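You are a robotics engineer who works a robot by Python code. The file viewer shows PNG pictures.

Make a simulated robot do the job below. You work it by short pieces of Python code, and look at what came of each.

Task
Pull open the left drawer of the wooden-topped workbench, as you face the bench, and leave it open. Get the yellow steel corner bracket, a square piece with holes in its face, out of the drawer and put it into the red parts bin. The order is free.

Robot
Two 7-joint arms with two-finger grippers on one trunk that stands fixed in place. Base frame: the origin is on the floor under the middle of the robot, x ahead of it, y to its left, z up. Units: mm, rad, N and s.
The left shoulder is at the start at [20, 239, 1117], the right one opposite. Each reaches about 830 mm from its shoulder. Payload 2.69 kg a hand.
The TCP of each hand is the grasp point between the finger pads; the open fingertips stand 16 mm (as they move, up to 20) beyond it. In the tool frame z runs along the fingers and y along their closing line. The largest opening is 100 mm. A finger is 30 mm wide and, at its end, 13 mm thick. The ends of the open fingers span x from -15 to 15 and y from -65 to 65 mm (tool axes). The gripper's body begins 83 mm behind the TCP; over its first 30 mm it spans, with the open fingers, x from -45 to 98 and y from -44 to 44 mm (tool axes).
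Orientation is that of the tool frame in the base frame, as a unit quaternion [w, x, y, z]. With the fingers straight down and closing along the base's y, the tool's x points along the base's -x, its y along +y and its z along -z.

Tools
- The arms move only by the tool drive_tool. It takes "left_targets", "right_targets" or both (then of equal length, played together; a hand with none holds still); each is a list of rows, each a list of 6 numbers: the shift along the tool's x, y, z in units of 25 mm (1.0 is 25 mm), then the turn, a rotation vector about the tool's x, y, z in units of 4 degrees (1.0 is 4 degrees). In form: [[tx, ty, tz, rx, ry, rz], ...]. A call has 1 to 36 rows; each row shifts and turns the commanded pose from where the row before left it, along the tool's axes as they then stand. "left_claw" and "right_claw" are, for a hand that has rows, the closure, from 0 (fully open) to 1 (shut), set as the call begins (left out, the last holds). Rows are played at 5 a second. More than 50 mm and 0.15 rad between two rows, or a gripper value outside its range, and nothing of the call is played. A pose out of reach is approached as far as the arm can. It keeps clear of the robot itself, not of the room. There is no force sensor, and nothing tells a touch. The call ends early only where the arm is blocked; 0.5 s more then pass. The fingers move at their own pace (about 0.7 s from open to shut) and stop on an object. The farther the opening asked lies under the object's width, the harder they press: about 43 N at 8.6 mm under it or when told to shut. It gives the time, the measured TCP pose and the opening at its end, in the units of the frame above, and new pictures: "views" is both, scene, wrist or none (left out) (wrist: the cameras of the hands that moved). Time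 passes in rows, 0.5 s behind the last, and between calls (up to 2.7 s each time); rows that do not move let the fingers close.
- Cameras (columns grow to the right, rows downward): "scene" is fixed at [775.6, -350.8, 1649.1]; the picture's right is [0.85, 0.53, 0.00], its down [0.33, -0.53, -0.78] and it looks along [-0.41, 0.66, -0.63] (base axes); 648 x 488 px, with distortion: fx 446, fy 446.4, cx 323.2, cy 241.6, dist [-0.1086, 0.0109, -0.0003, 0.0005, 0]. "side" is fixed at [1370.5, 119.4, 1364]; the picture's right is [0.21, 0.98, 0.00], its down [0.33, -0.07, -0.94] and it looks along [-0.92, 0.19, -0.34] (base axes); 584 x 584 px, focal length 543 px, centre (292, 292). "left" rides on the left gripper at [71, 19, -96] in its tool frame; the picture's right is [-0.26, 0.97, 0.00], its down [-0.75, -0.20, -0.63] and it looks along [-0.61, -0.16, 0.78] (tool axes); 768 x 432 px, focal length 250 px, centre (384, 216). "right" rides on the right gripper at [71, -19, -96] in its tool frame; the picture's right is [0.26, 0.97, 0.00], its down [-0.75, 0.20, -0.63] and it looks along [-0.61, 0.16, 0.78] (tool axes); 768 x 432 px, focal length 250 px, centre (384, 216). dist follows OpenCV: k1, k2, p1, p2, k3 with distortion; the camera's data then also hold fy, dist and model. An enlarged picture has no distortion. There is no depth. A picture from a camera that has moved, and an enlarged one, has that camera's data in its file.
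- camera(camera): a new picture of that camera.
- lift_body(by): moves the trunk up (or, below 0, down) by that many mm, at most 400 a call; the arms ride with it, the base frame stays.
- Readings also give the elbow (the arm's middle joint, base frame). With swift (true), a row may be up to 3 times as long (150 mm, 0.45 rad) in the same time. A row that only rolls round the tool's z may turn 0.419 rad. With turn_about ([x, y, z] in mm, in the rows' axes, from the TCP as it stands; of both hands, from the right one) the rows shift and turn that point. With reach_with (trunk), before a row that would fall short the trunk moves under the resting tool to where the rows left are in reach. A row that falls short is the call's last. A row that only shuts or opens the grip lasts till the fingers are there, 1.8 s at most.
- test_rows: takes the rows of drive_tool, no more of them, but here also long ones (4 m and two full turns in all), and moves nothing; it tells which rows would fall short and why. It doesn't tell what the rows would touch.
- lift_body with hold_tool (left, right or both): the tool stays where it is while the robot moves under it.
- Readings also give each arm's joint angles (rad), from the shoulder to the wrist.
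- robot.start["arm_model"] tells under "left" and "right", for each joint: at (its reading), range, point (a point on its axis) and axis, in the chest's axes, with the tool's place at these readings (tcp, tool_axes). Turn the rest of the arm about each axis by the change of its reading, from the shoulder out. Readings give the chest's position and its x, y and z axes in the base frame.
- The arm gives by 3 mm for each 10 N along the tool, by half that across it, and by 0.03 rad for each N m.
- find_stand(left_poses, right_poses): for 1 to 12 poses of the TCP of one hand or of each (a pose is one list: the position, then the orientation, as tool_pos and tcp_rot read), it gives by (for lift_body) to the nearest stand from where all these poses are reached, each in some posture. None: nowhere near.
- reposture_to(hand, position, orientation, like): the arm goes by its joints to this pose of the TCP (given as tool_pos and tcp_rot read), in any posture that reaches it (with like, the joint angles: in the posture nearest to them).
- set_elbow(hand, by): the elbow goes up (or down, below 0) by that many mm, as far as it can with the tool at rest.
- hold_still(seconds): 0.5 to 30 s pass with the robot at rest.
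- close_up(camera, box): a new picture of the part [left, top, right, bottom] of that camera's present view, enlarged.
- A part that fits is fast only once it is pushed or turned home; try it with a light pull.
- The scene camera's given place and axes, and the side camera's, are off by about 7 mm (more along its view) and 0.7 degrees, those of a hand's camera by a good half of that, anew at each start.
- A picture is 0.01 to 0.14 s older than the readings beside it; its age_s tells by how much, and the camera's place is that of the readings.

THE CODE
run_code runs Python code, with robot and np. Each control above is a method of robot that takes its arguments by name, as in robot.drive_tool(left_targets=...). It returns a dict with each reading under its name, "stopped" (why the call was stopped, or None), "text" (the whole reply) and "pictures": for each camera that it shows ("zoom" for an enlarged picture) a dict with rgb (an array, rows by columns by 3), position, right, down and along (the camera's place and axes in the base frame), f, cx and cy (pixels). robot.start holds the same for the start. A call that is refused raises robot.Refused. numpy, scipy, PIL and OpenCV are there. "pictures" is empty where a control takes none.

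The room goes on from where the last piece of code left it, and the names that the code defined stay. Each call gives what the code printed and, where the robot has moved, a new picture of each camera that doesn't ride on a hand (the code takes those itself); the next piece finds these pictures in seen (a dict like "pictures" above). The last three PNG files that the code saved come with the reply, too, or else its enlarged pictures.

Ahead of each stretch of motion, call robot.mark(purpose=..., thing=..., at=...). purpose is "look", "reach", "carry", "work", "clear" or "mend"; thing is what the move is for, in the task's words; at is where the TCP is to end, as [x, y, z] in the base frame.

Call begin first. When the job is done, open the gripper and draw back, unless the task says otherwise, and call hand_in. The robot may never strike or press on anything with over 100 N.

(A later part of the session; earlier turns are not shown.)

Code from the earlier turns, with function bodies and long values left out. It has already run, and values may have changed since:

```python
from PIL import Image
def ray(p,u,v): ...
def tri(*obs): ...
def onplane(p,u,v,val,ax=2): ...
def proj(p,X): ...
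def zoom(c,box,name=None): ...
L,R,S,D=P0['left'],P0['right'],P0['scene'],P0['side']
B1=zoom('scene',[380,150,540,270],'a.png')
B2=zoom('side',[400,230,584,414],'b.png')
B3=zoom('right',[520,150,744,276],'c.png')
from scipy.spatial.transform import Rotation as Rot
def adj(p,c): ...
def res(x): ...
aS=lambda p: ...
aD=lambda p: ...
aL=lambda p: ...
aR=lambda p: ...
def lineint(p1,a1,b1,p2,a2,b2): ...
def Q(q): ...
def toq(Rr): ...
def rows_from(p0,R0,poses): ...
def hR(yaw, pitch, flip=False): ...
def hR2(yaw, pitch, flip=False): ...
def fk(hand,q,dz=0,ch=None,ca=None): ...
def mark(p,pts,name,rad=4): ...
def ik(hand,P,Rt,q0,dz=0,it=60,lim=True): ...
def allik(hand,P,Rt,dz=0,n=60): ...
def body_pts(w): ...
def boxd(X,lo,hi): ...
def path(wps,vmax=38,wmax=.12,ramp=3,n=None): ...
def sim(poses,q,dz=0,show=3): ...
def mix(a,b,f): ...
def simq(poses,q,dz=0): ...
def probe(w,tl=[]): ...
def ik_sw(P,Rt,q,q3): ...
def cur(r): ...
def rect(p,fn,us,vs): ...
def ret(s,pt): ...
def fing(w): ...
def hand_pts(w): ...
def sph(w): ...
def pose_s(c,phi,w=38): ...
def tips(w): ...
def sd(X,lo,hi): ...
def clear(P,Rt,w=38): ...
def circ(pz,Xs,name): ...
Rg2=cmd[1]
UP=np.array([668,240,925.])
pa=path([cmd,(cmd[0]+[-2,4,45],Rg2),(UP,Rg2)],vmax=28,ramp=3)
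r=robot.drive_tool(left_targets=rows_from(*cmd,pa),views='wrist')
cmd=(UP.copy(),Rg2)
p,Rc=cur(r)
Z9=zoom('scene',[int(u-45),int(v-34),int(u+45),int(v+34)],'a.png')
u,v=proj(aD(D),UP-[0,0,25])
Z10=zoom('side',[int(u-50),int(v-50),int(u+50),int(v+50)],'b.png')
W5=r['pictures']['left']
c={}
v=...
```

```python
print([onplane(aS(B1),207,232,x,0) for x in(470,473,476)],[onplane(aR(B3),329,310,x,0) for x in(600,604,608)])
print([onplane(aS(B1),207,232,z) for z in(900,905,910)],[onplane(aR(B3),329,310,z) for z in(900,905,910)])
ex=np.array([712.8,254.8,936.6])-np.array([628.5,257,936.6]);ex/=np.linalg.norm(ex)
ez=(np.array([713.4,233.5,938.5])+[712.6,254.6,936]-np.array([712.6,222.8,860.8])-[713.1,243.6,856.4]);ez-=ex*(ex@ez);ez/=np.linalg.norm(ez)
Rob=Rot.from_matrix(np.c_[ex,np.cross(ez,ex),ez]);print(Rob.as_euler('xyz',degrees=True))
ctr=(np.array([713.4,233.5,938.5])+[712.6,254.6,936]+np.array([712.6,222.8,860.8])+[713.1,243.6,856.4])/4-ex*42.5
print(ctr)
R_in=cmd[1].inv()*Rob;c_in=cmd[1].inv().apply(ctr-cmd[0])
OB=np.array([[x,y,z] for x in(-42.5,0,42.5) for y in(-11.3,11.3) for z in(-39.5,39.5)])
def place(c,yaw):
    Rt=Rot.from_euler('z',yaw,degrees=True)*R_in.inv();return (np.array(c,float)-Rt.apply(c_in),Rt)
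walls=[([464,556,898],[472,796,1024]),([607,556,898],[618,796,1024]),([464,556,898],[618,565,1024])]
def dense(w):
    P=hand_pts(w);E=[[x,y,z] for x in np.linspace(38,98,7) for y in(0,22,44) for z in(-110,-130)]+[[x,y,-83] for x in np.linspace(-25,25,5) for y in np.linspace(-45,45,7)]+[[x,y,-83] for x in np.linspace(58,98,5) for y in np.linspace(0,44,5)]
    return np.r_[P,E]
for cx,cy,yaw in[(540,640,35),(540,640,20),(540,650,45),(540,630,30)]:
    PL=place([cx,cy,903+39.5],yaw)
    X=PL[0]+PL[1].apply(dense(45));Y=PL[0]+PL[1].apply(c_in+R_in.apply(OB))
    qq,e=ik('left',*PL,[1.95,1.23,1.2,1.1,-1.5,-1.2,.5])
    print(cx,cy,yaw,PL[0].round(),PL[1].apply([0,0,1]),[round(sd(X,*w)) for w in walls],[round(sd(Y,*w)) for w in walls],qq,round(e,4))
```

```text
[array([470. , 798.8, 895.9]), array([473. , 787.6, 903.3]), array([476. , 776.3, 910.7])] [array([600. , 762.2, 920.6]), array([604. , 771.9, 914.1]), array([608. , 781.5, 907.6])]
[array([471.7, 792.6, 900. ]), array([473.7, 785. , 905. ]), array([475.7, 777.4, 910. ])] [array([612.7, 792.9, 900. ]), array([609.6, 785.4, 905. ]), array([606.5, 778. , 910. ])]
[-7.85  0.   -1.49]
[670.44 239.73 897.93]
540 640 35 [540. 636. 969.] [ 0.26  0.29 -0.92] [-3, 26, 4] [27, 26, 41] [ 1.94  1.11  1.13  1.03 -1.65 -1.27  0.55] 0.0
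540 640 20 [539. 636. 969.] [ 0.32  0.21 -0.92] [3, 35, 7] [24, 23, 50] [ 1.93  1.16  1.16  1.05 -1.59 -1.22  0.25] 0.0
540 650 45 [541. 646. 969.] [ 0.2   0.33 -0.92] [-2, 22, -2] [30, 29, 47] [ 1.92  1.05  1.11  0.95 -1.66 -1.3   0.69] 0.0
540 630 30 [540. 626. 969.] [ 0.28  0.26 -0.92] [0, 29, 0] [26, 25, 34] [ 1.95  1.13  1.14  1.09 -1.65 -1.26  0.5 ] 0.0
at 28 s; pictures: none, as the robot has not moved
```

```python
PL=place([537,655,902+39.5],8);Rp=PL[1]
ABV=PL[0]+[0,0,45]
wps=[cmd,([645,310,1030],mix(cmd[1],Rp,.25)),([585,490,1120],mix(cmd[1],Rp,.75)),(PL[0]+[3,-12,135],Rp),(ABV,Rp)]
pa=path(wps,vmax=36,ramp=3)
dn=[(PL[0]+[0,0,z],Rp) for z in(30,18,9,3,0)]
pa=pa[:-2]+[(PL[0]+[0,0,(pa[-3][0][2]-PL[0][2]+30)/2],Rp)]+dn
obst=walls+[([105,388,860],[2000,1100,898]),([520,430,898],[620,560,927]),([150,460,898],[440,520,945])]
for P,Rt in pa:
    X=P+Rt.apply(dense(23));Y=P+Rt.apply(c_in+R_in.apply(OB))
    print(P.round(),'hand',[round(sd(X,*w)) for w in obst],'bracket',[round(sd(Y,*w)) for w in obst])
print(robot.test_rows(left_targets=rows_from(*cmd,pa))['text'])
_=sim(pa,np.array(r['left_joint angles']),show=4)
```

```text
[666. 245. 935.] hand [269, 261, 261, 112, 147, 200] bracket [332, 294, 294, 135, 169, 272]
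[663. 255. 956.] hand [260, 251, 251, 108, 143, 196] bracket [322, 284, 284, 126, 163, 263]
[657. 273. 986.] hand [247, 235, 235, 108, 135, 190] bracket [304, 267, 267, 110, 150, 252]
[ 651.  293. 1013.] hand [230, 220, 220, 115, 126, 187] bracket [283, 247, 247, 99, 131, 233]
[ 643.  318. 1037.] hand [211, 202, 202, 124, 122, 185] bracket [260, 225, 225, 94, 113, 212]
[ 634.  344. 1058.] hand [194, 179, 179, 137, 124, 186] bracket [236, 202, 202, 98, 101, 193]
[ 624.  371. 1077.] hand [179, 157, 157, 154, 131, 190] bracket [209, 175, 175, 112, 96, 177]
[ 615.  400. 1094.] hand [167, 134, 134, 171, 143, 198] bracket [179, 145, 145, 129, 101, 165]
[ 605.  431. 1108.] hand [158, 116, 115, 184, 156, 208] bracket [150, 115, 115, 143, 114, 158]
[ 594.  462. 1117.] hand [147, 101, 98, 193, 164, 208] bracket [120, 84, 84, 152, 123, 154]
[ 583.  495. 1120.] hand [130, 89, 83, 196, 167, 202] bracket [92, 53, 53, 155, 126, 149]
[ 573.  529. 1119.] hand [116, 83, 72, 195, 166, 196] bracket [68, 30, 30, 154, 125, 142]
[ 562.  562. 1117.] hand [107, 81, 68, 193, 164, 189] bracket [55, 27, 27, 152, 124, 138]
[ 552.  595. 1114.] hand [97, 81, 65, 190, 161, 188] bracket [45, 26, 29, 149, 123, 140]
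[ 541.  628. 1108.] hand [86, 80, 70, 184, 162, 189] bracket [33, 27, 53, 144, 128, 149]
[ 536.  646. 1083.] hand [65, 63, 62, 158, 145, 176] bracket [23, 25, 68, 118, 117, 145]
[ 535.  650. 1048.] hand [49, 48, 50, 124, 116, 158] bracket [22, 26, 72, 84, 97, 135]
[ 535.  651. 1023.] hand [39, 47, 44, 99, 96, 146] bracket [21, 26, 73, 59, 87, 131]
[535. 651. 998.] hand [29, 47, 36, 74, 78, 135] bracket [21, 26, 73, 34, 82, 131]
[535. 651. 986.] hand [21, 47, 32, 62, 71, 130] bracket [21, 26, 73, 22, 81, 131]
[535. 651. 977.] hand [15, 47, 29, 53, 66, 126] bracket [21, 26, 73, 13, 81, 131]
[535. 651. 971.] hand [12, 47, 28, 47, 64, 123] bracket [21, 26, 73, 7, 81, 131]
[535. 651. 968.] hand [12, 47, 28, 44, 63, 122] bracket [21, 26, 73, 4, 81, 131]
every row is in reach
0 [666. 245. 935.] [ 1.77  0.54  1.24  1.12 -1.49 -1.09  0.6 ] dq 0.04 el [ 307.  380. 1164.] wr [ 577.  254. 1134.] 
4 [ 643.  318. 1037.] [ 1.96  0.67  1.26  1.16 -1.44 -1.29  0.51] dq 0.05 el [ 273.  418. 1209.] wr [ 553.  317. 1236.] 
8 [ 605.  431. 1108.] [ 2.1   0.83  1.25  1.09 -1.45 -1.45  0.33] dq 0.06 el [ 230.  458. 1229.] wr [ 516.  417. 1307.] 
12 [ 562.  562. 1117.] [ 2.16  0.98  1.23  0.94 -1.49 -1.5   0.06] dq 0.08 el [ 195.  490. 1220.] wr [ 475.  538. 1316.] 
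16 [ 535.  650. 1048.] [ 2.05  1.1   1.21  0.85 -1.49 -1.37 -0.13] dq 0.07 el [ 176.  514. 1186.] wr [ 449.  621. 1246.] 
20 [535. 651. 977.] [ 1.93  1.17  1.18  0.95 -1.48 -1.22 -0.08] dq 0.02 el [ 166.  524. 1160.] wr [ 448.  623. 1175.] 
22 [535. 651. 968.] [ 1.92  1.17  1.18  0.96 -1.48 -1.2  -0.08] dq 0.01 el [ 166.  525. 1157.] wr [ 448.  623. 1166.]
at 28 s; pictures: scene, side
```

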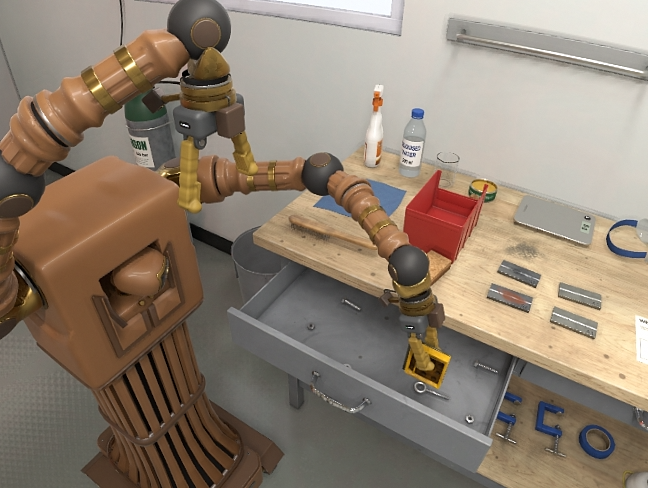

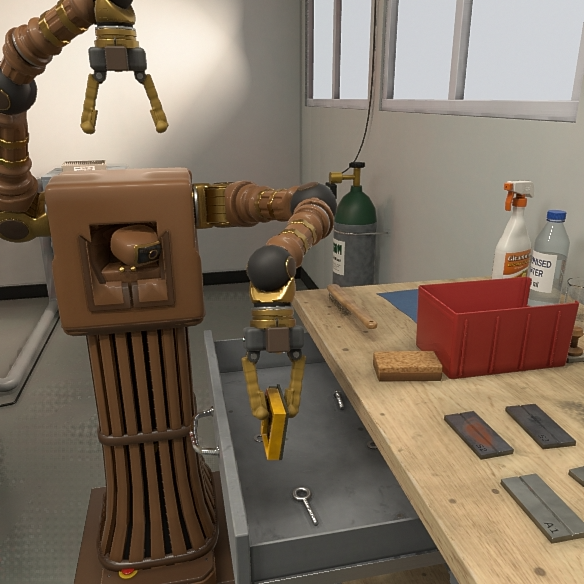

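```python
robot.mark(purpose='carry',thing='yellow steel corner bracket',at=[float(v) for v in PL[0]])
r=robot.drive_tool(left_targets=rows_from(*cmd,pa),views='wrist');cmd=pa[-1]
print(r['text']);p,Rc=cur(r);print(p-cmd[0],(Rc.inv()*cmd[1]).as_rotvec())
Image.fromarray(r['pictures']['left']['rgb']).save('a.png')
Z11=zoom('left',[250,0,490,135],'b.png');Z9=zoom('scene',[380,140,540,260],'c.png')
```

```text
time_s: 32.6
left_tool_pos: [534.4, 651.4, 971.6]
left_tcp_rot: [0.187, -0.074, 0.978, 0.054]
left_width: 22.6
left_joint angles: [1.927, 1.203, 1.194, 1.002, -1.492, -1.197, -0.061]
left_elbow: [156.3, 529.7, 1152.5]
right_tool_pos: [363.4, 44.0, 1320.3]
right_tcp_rot: [0.0, 0.001, 1.0, -0.001]
right_width: 99.9
right_joint angles: [2.62, -0.129, 1.262, 0.805, 2.621, 1.986, -2.142]
right_elbow: [184.2, -168.8, 1386.4]
left joints allow a turn about the tool's z of: [2.793, -2.967]
trunk travel left (down, up): [-344.0, 346.0]
chest position: [19.8, 0.4, 1116.0]
chest axes: [[0.9998, 0.0, -0.0174], [0.0, 1.0, -0.0002], [0.0174, 0.0002, 0.9998]]
[-0.67  0.21  3.25] [-0.01 -0.    0.  ]
at 33 s; pictures: scene, side, a.png, b.png, c.png
```

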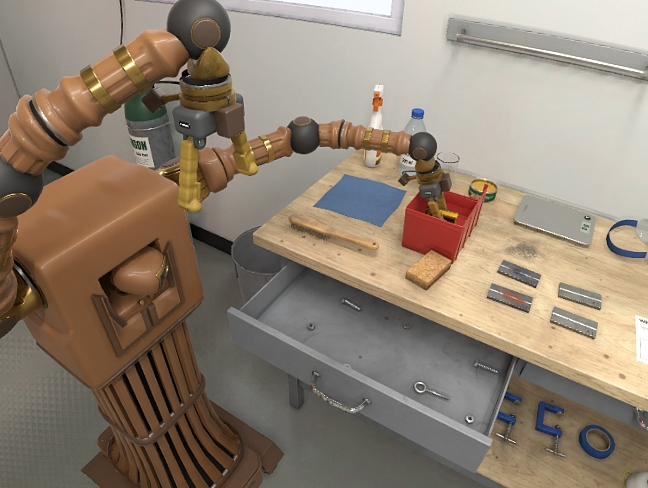

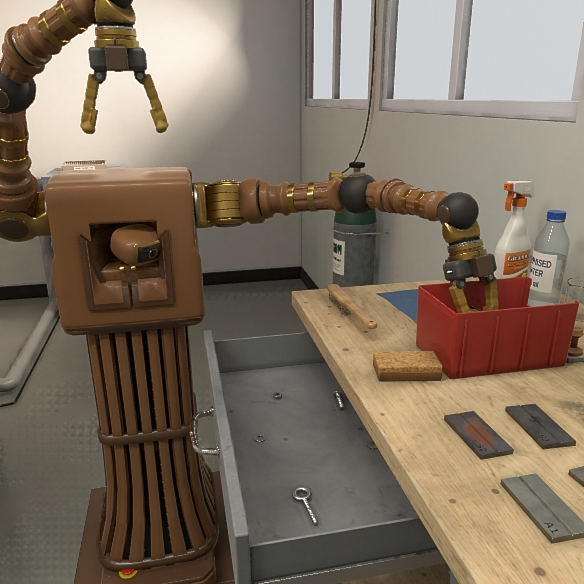

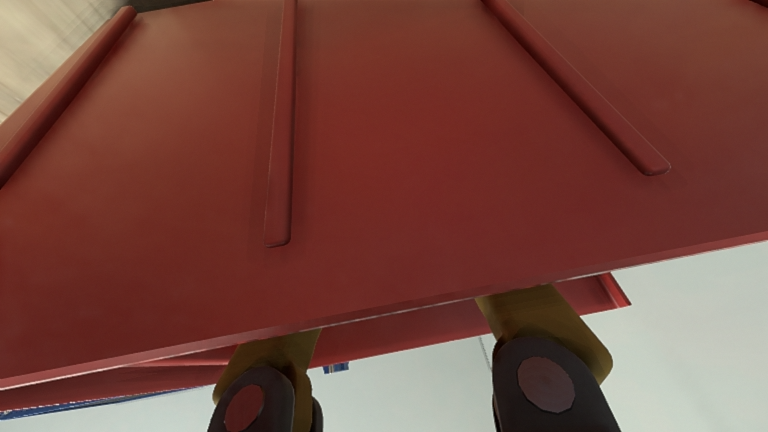

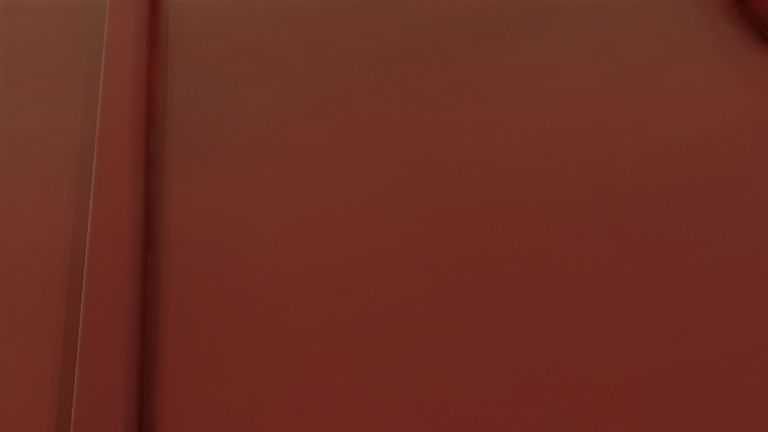

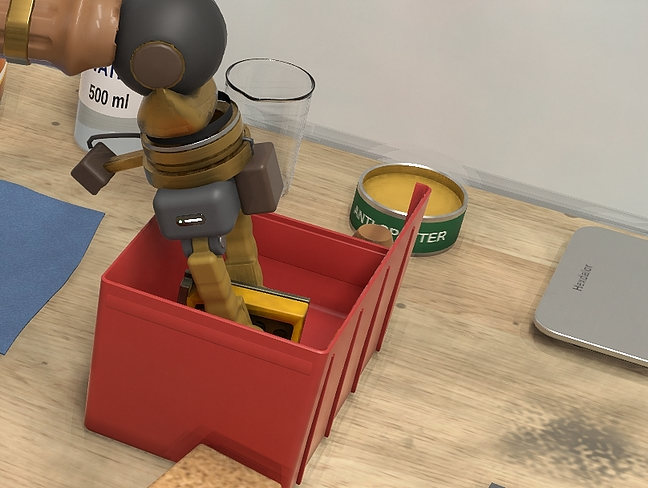

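```python
Z9=zoom('scene',[410,185,480,238])
cs=[cmd[0]+cmd[1].apply(c_in+R_in.apply([x,y,39.5])) for x,y in[(42.5,11.3),(-42.5,11.3),(42.5,-11.3)]]
print(cs,[proj(aS(Z9),x) for x in cs]);mark(aS(Z9),[(x,(0,255,0)) for x in cs],'a.png')
END=np.array([490,575,1140.])
out=path([cmd,(cmd[0]+[-3,-4,70],Rp),(cmd[0]+[-15,-25,135],Rp),(END,Rp)],vmax=34,ramp=3)
for P,Rt in out:print(P.round(),[round(sd(P+Rt.apply(dense(50)),*w)) for w in walls])
print(robot.test_rows(left_targets=rows_from(*cmd,out))['text'])
```

```text
[array([577.51, 672.1 , 981.  ]), array([493.34, 660.28, 981.  ]), array([580.66, 649.72, 981.  ])] [array([447.31, 269.67]), array([161.69, 200.32]), array([432.85, 310.06])]
[535. 651. 978.] [15, 45, 28]
[534. 650. 998.] [28, 45, 31]
[ 533.  648. 1029.] [38, 47, 34]
[ 530.  644. 1058.] [46, 53, 35]
[ 525.  635. 1086.] [57, 71, 48]
[ 517.  620. 1111.] [73, 94, 63]
[ 504.  599. 1129.] [83, 116, 76]
[ 495.  583. 1137.] [88, 128, 85]
[ 490.  575. 1140.] [90, 134, 89]
every row is in reach
at 33 s; pictures: scene, side, a.png
```

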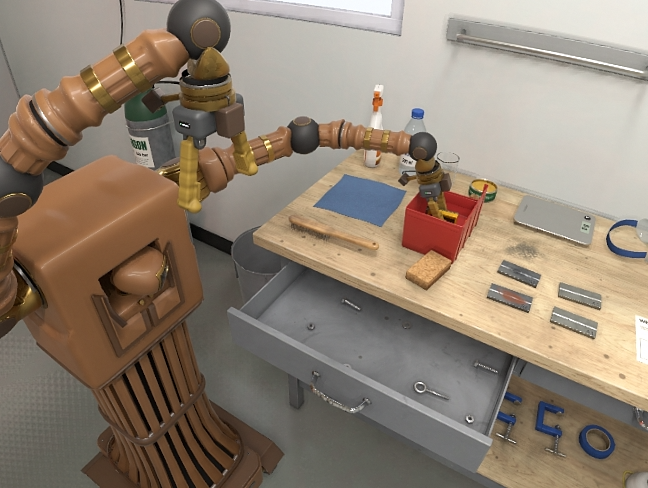

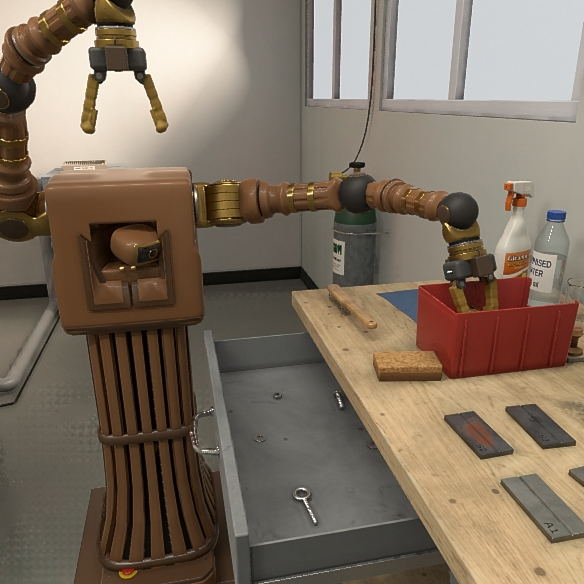

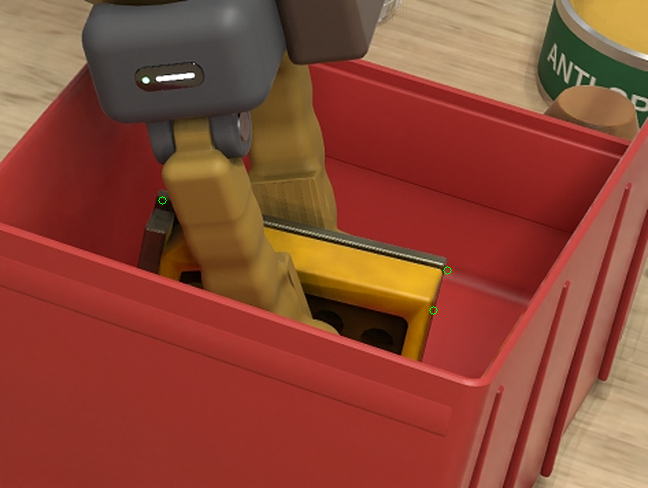

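```python
T=(cmd[0]-[0,0,3],Rp)
robot.mark(purpose='carry',thing='yellow steel corner bracket',at=[float(v) for v in T[0]])
r=robot.drive_tool(left_targets=rows_from(*cmd,[T]));cmd=T;print(r['left_tool_pos'],r['left_width'])
robot.mark(purpose='clear',thing='yellow steel corner bracket',at=[float(v) for v in END])
r=robot.drive_tool(left_targets=[[0]*6],left_claw=.45);print(r['left_tool_pos'],r['left_width'])
assert r['left_width']>48
out=path([cmd,(cmd[0]+[-3,-3,72],Rp),(cmd[0]+[-15,-25,138],Rp),(END,Rp)],vmax=34,ramp=3)
r=robot.drive_tool(left_targets=rows_from(*cmd,out),views='wrist');cmd=out[-1];print(r['text'])
Image.fromarray(r['pictures']['left']['rgb']).save('a.png')
Z9=zoom('scene',[380,150,540,270],'b.png');Z10=zoom('side',[170,230,584,584],'c.png')
```

```text
[534.3, 651.2, 971.5] 22.6
[533.0, 652.7, 965.7] 54.4
time_s: 36.5
left_tool_pos: [489.3, 575.8, 1142.8]
left_tcp_rot: [0.189, -0.074, 0.978, 0.054]
left_width: 54.4
left_joint angles: [2.346, 1.218, 1.232, 1.279, -1.587, -1.637, 0.159]
left_elbow: [124.9, 533.3, 1205.9]
right_tool_pos: [363.6, 42.5, 1320.3]
right_tcp_rot: [0.0, 0.001, 1.0, -0.001]
right_width: 99.9
right_joint angles: [2.62, -0.129, 1.262, 0.806, 2.621, 1.984, -2.142]
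right_elbow: [184.2, -168.8, 1386.4]
left joints allow a turn about the tool's z of: [3.142, -2.793]
trunk travel left (down, up): [-344.0, 346.0]
chest position: [19.6, 0.2, 1116.2]
chest axes: [[0.9999, 0.0, -0.0172], [0.0, 1.0, -0.0001], [0.0172, 0.0001, 0.9999]]
at 37 s; pictures: scene, side, a.png, b.png, c.png
```

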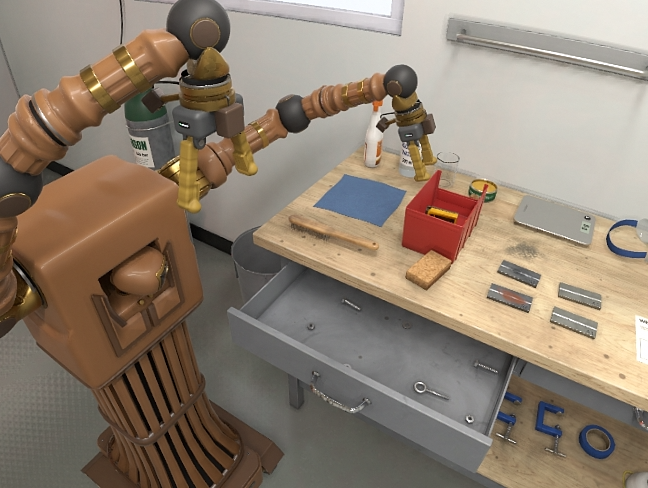

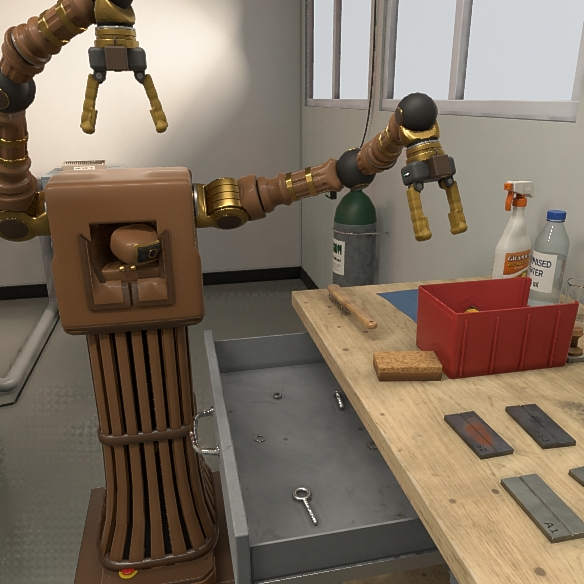

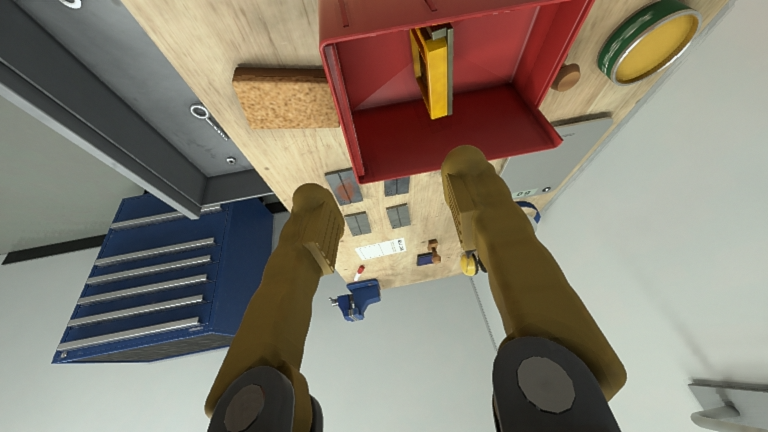

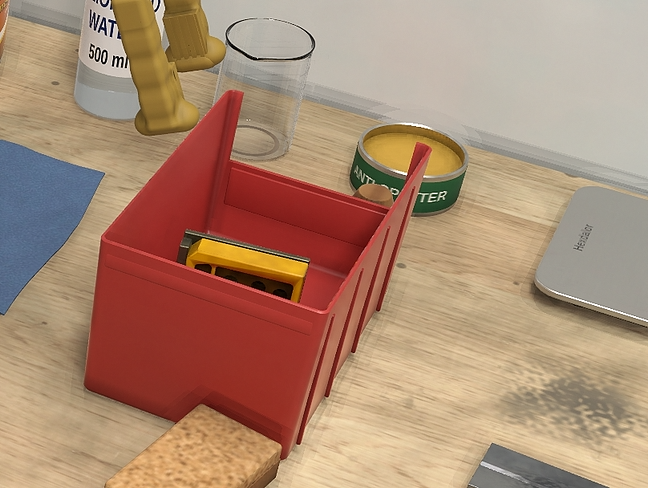

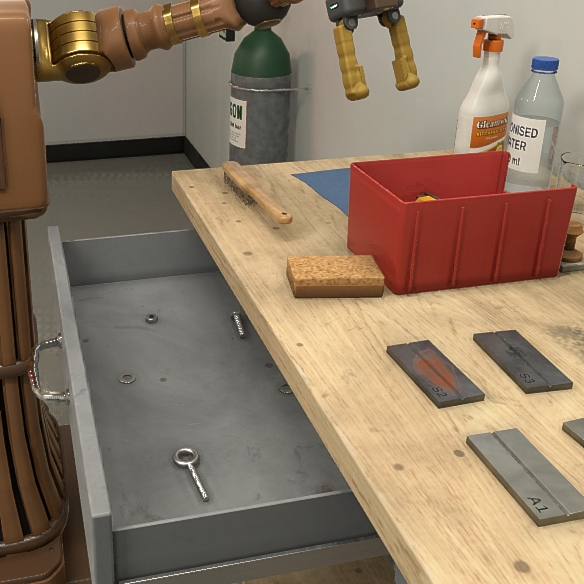

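Request:
hand_in()

```text
Handed in.
```

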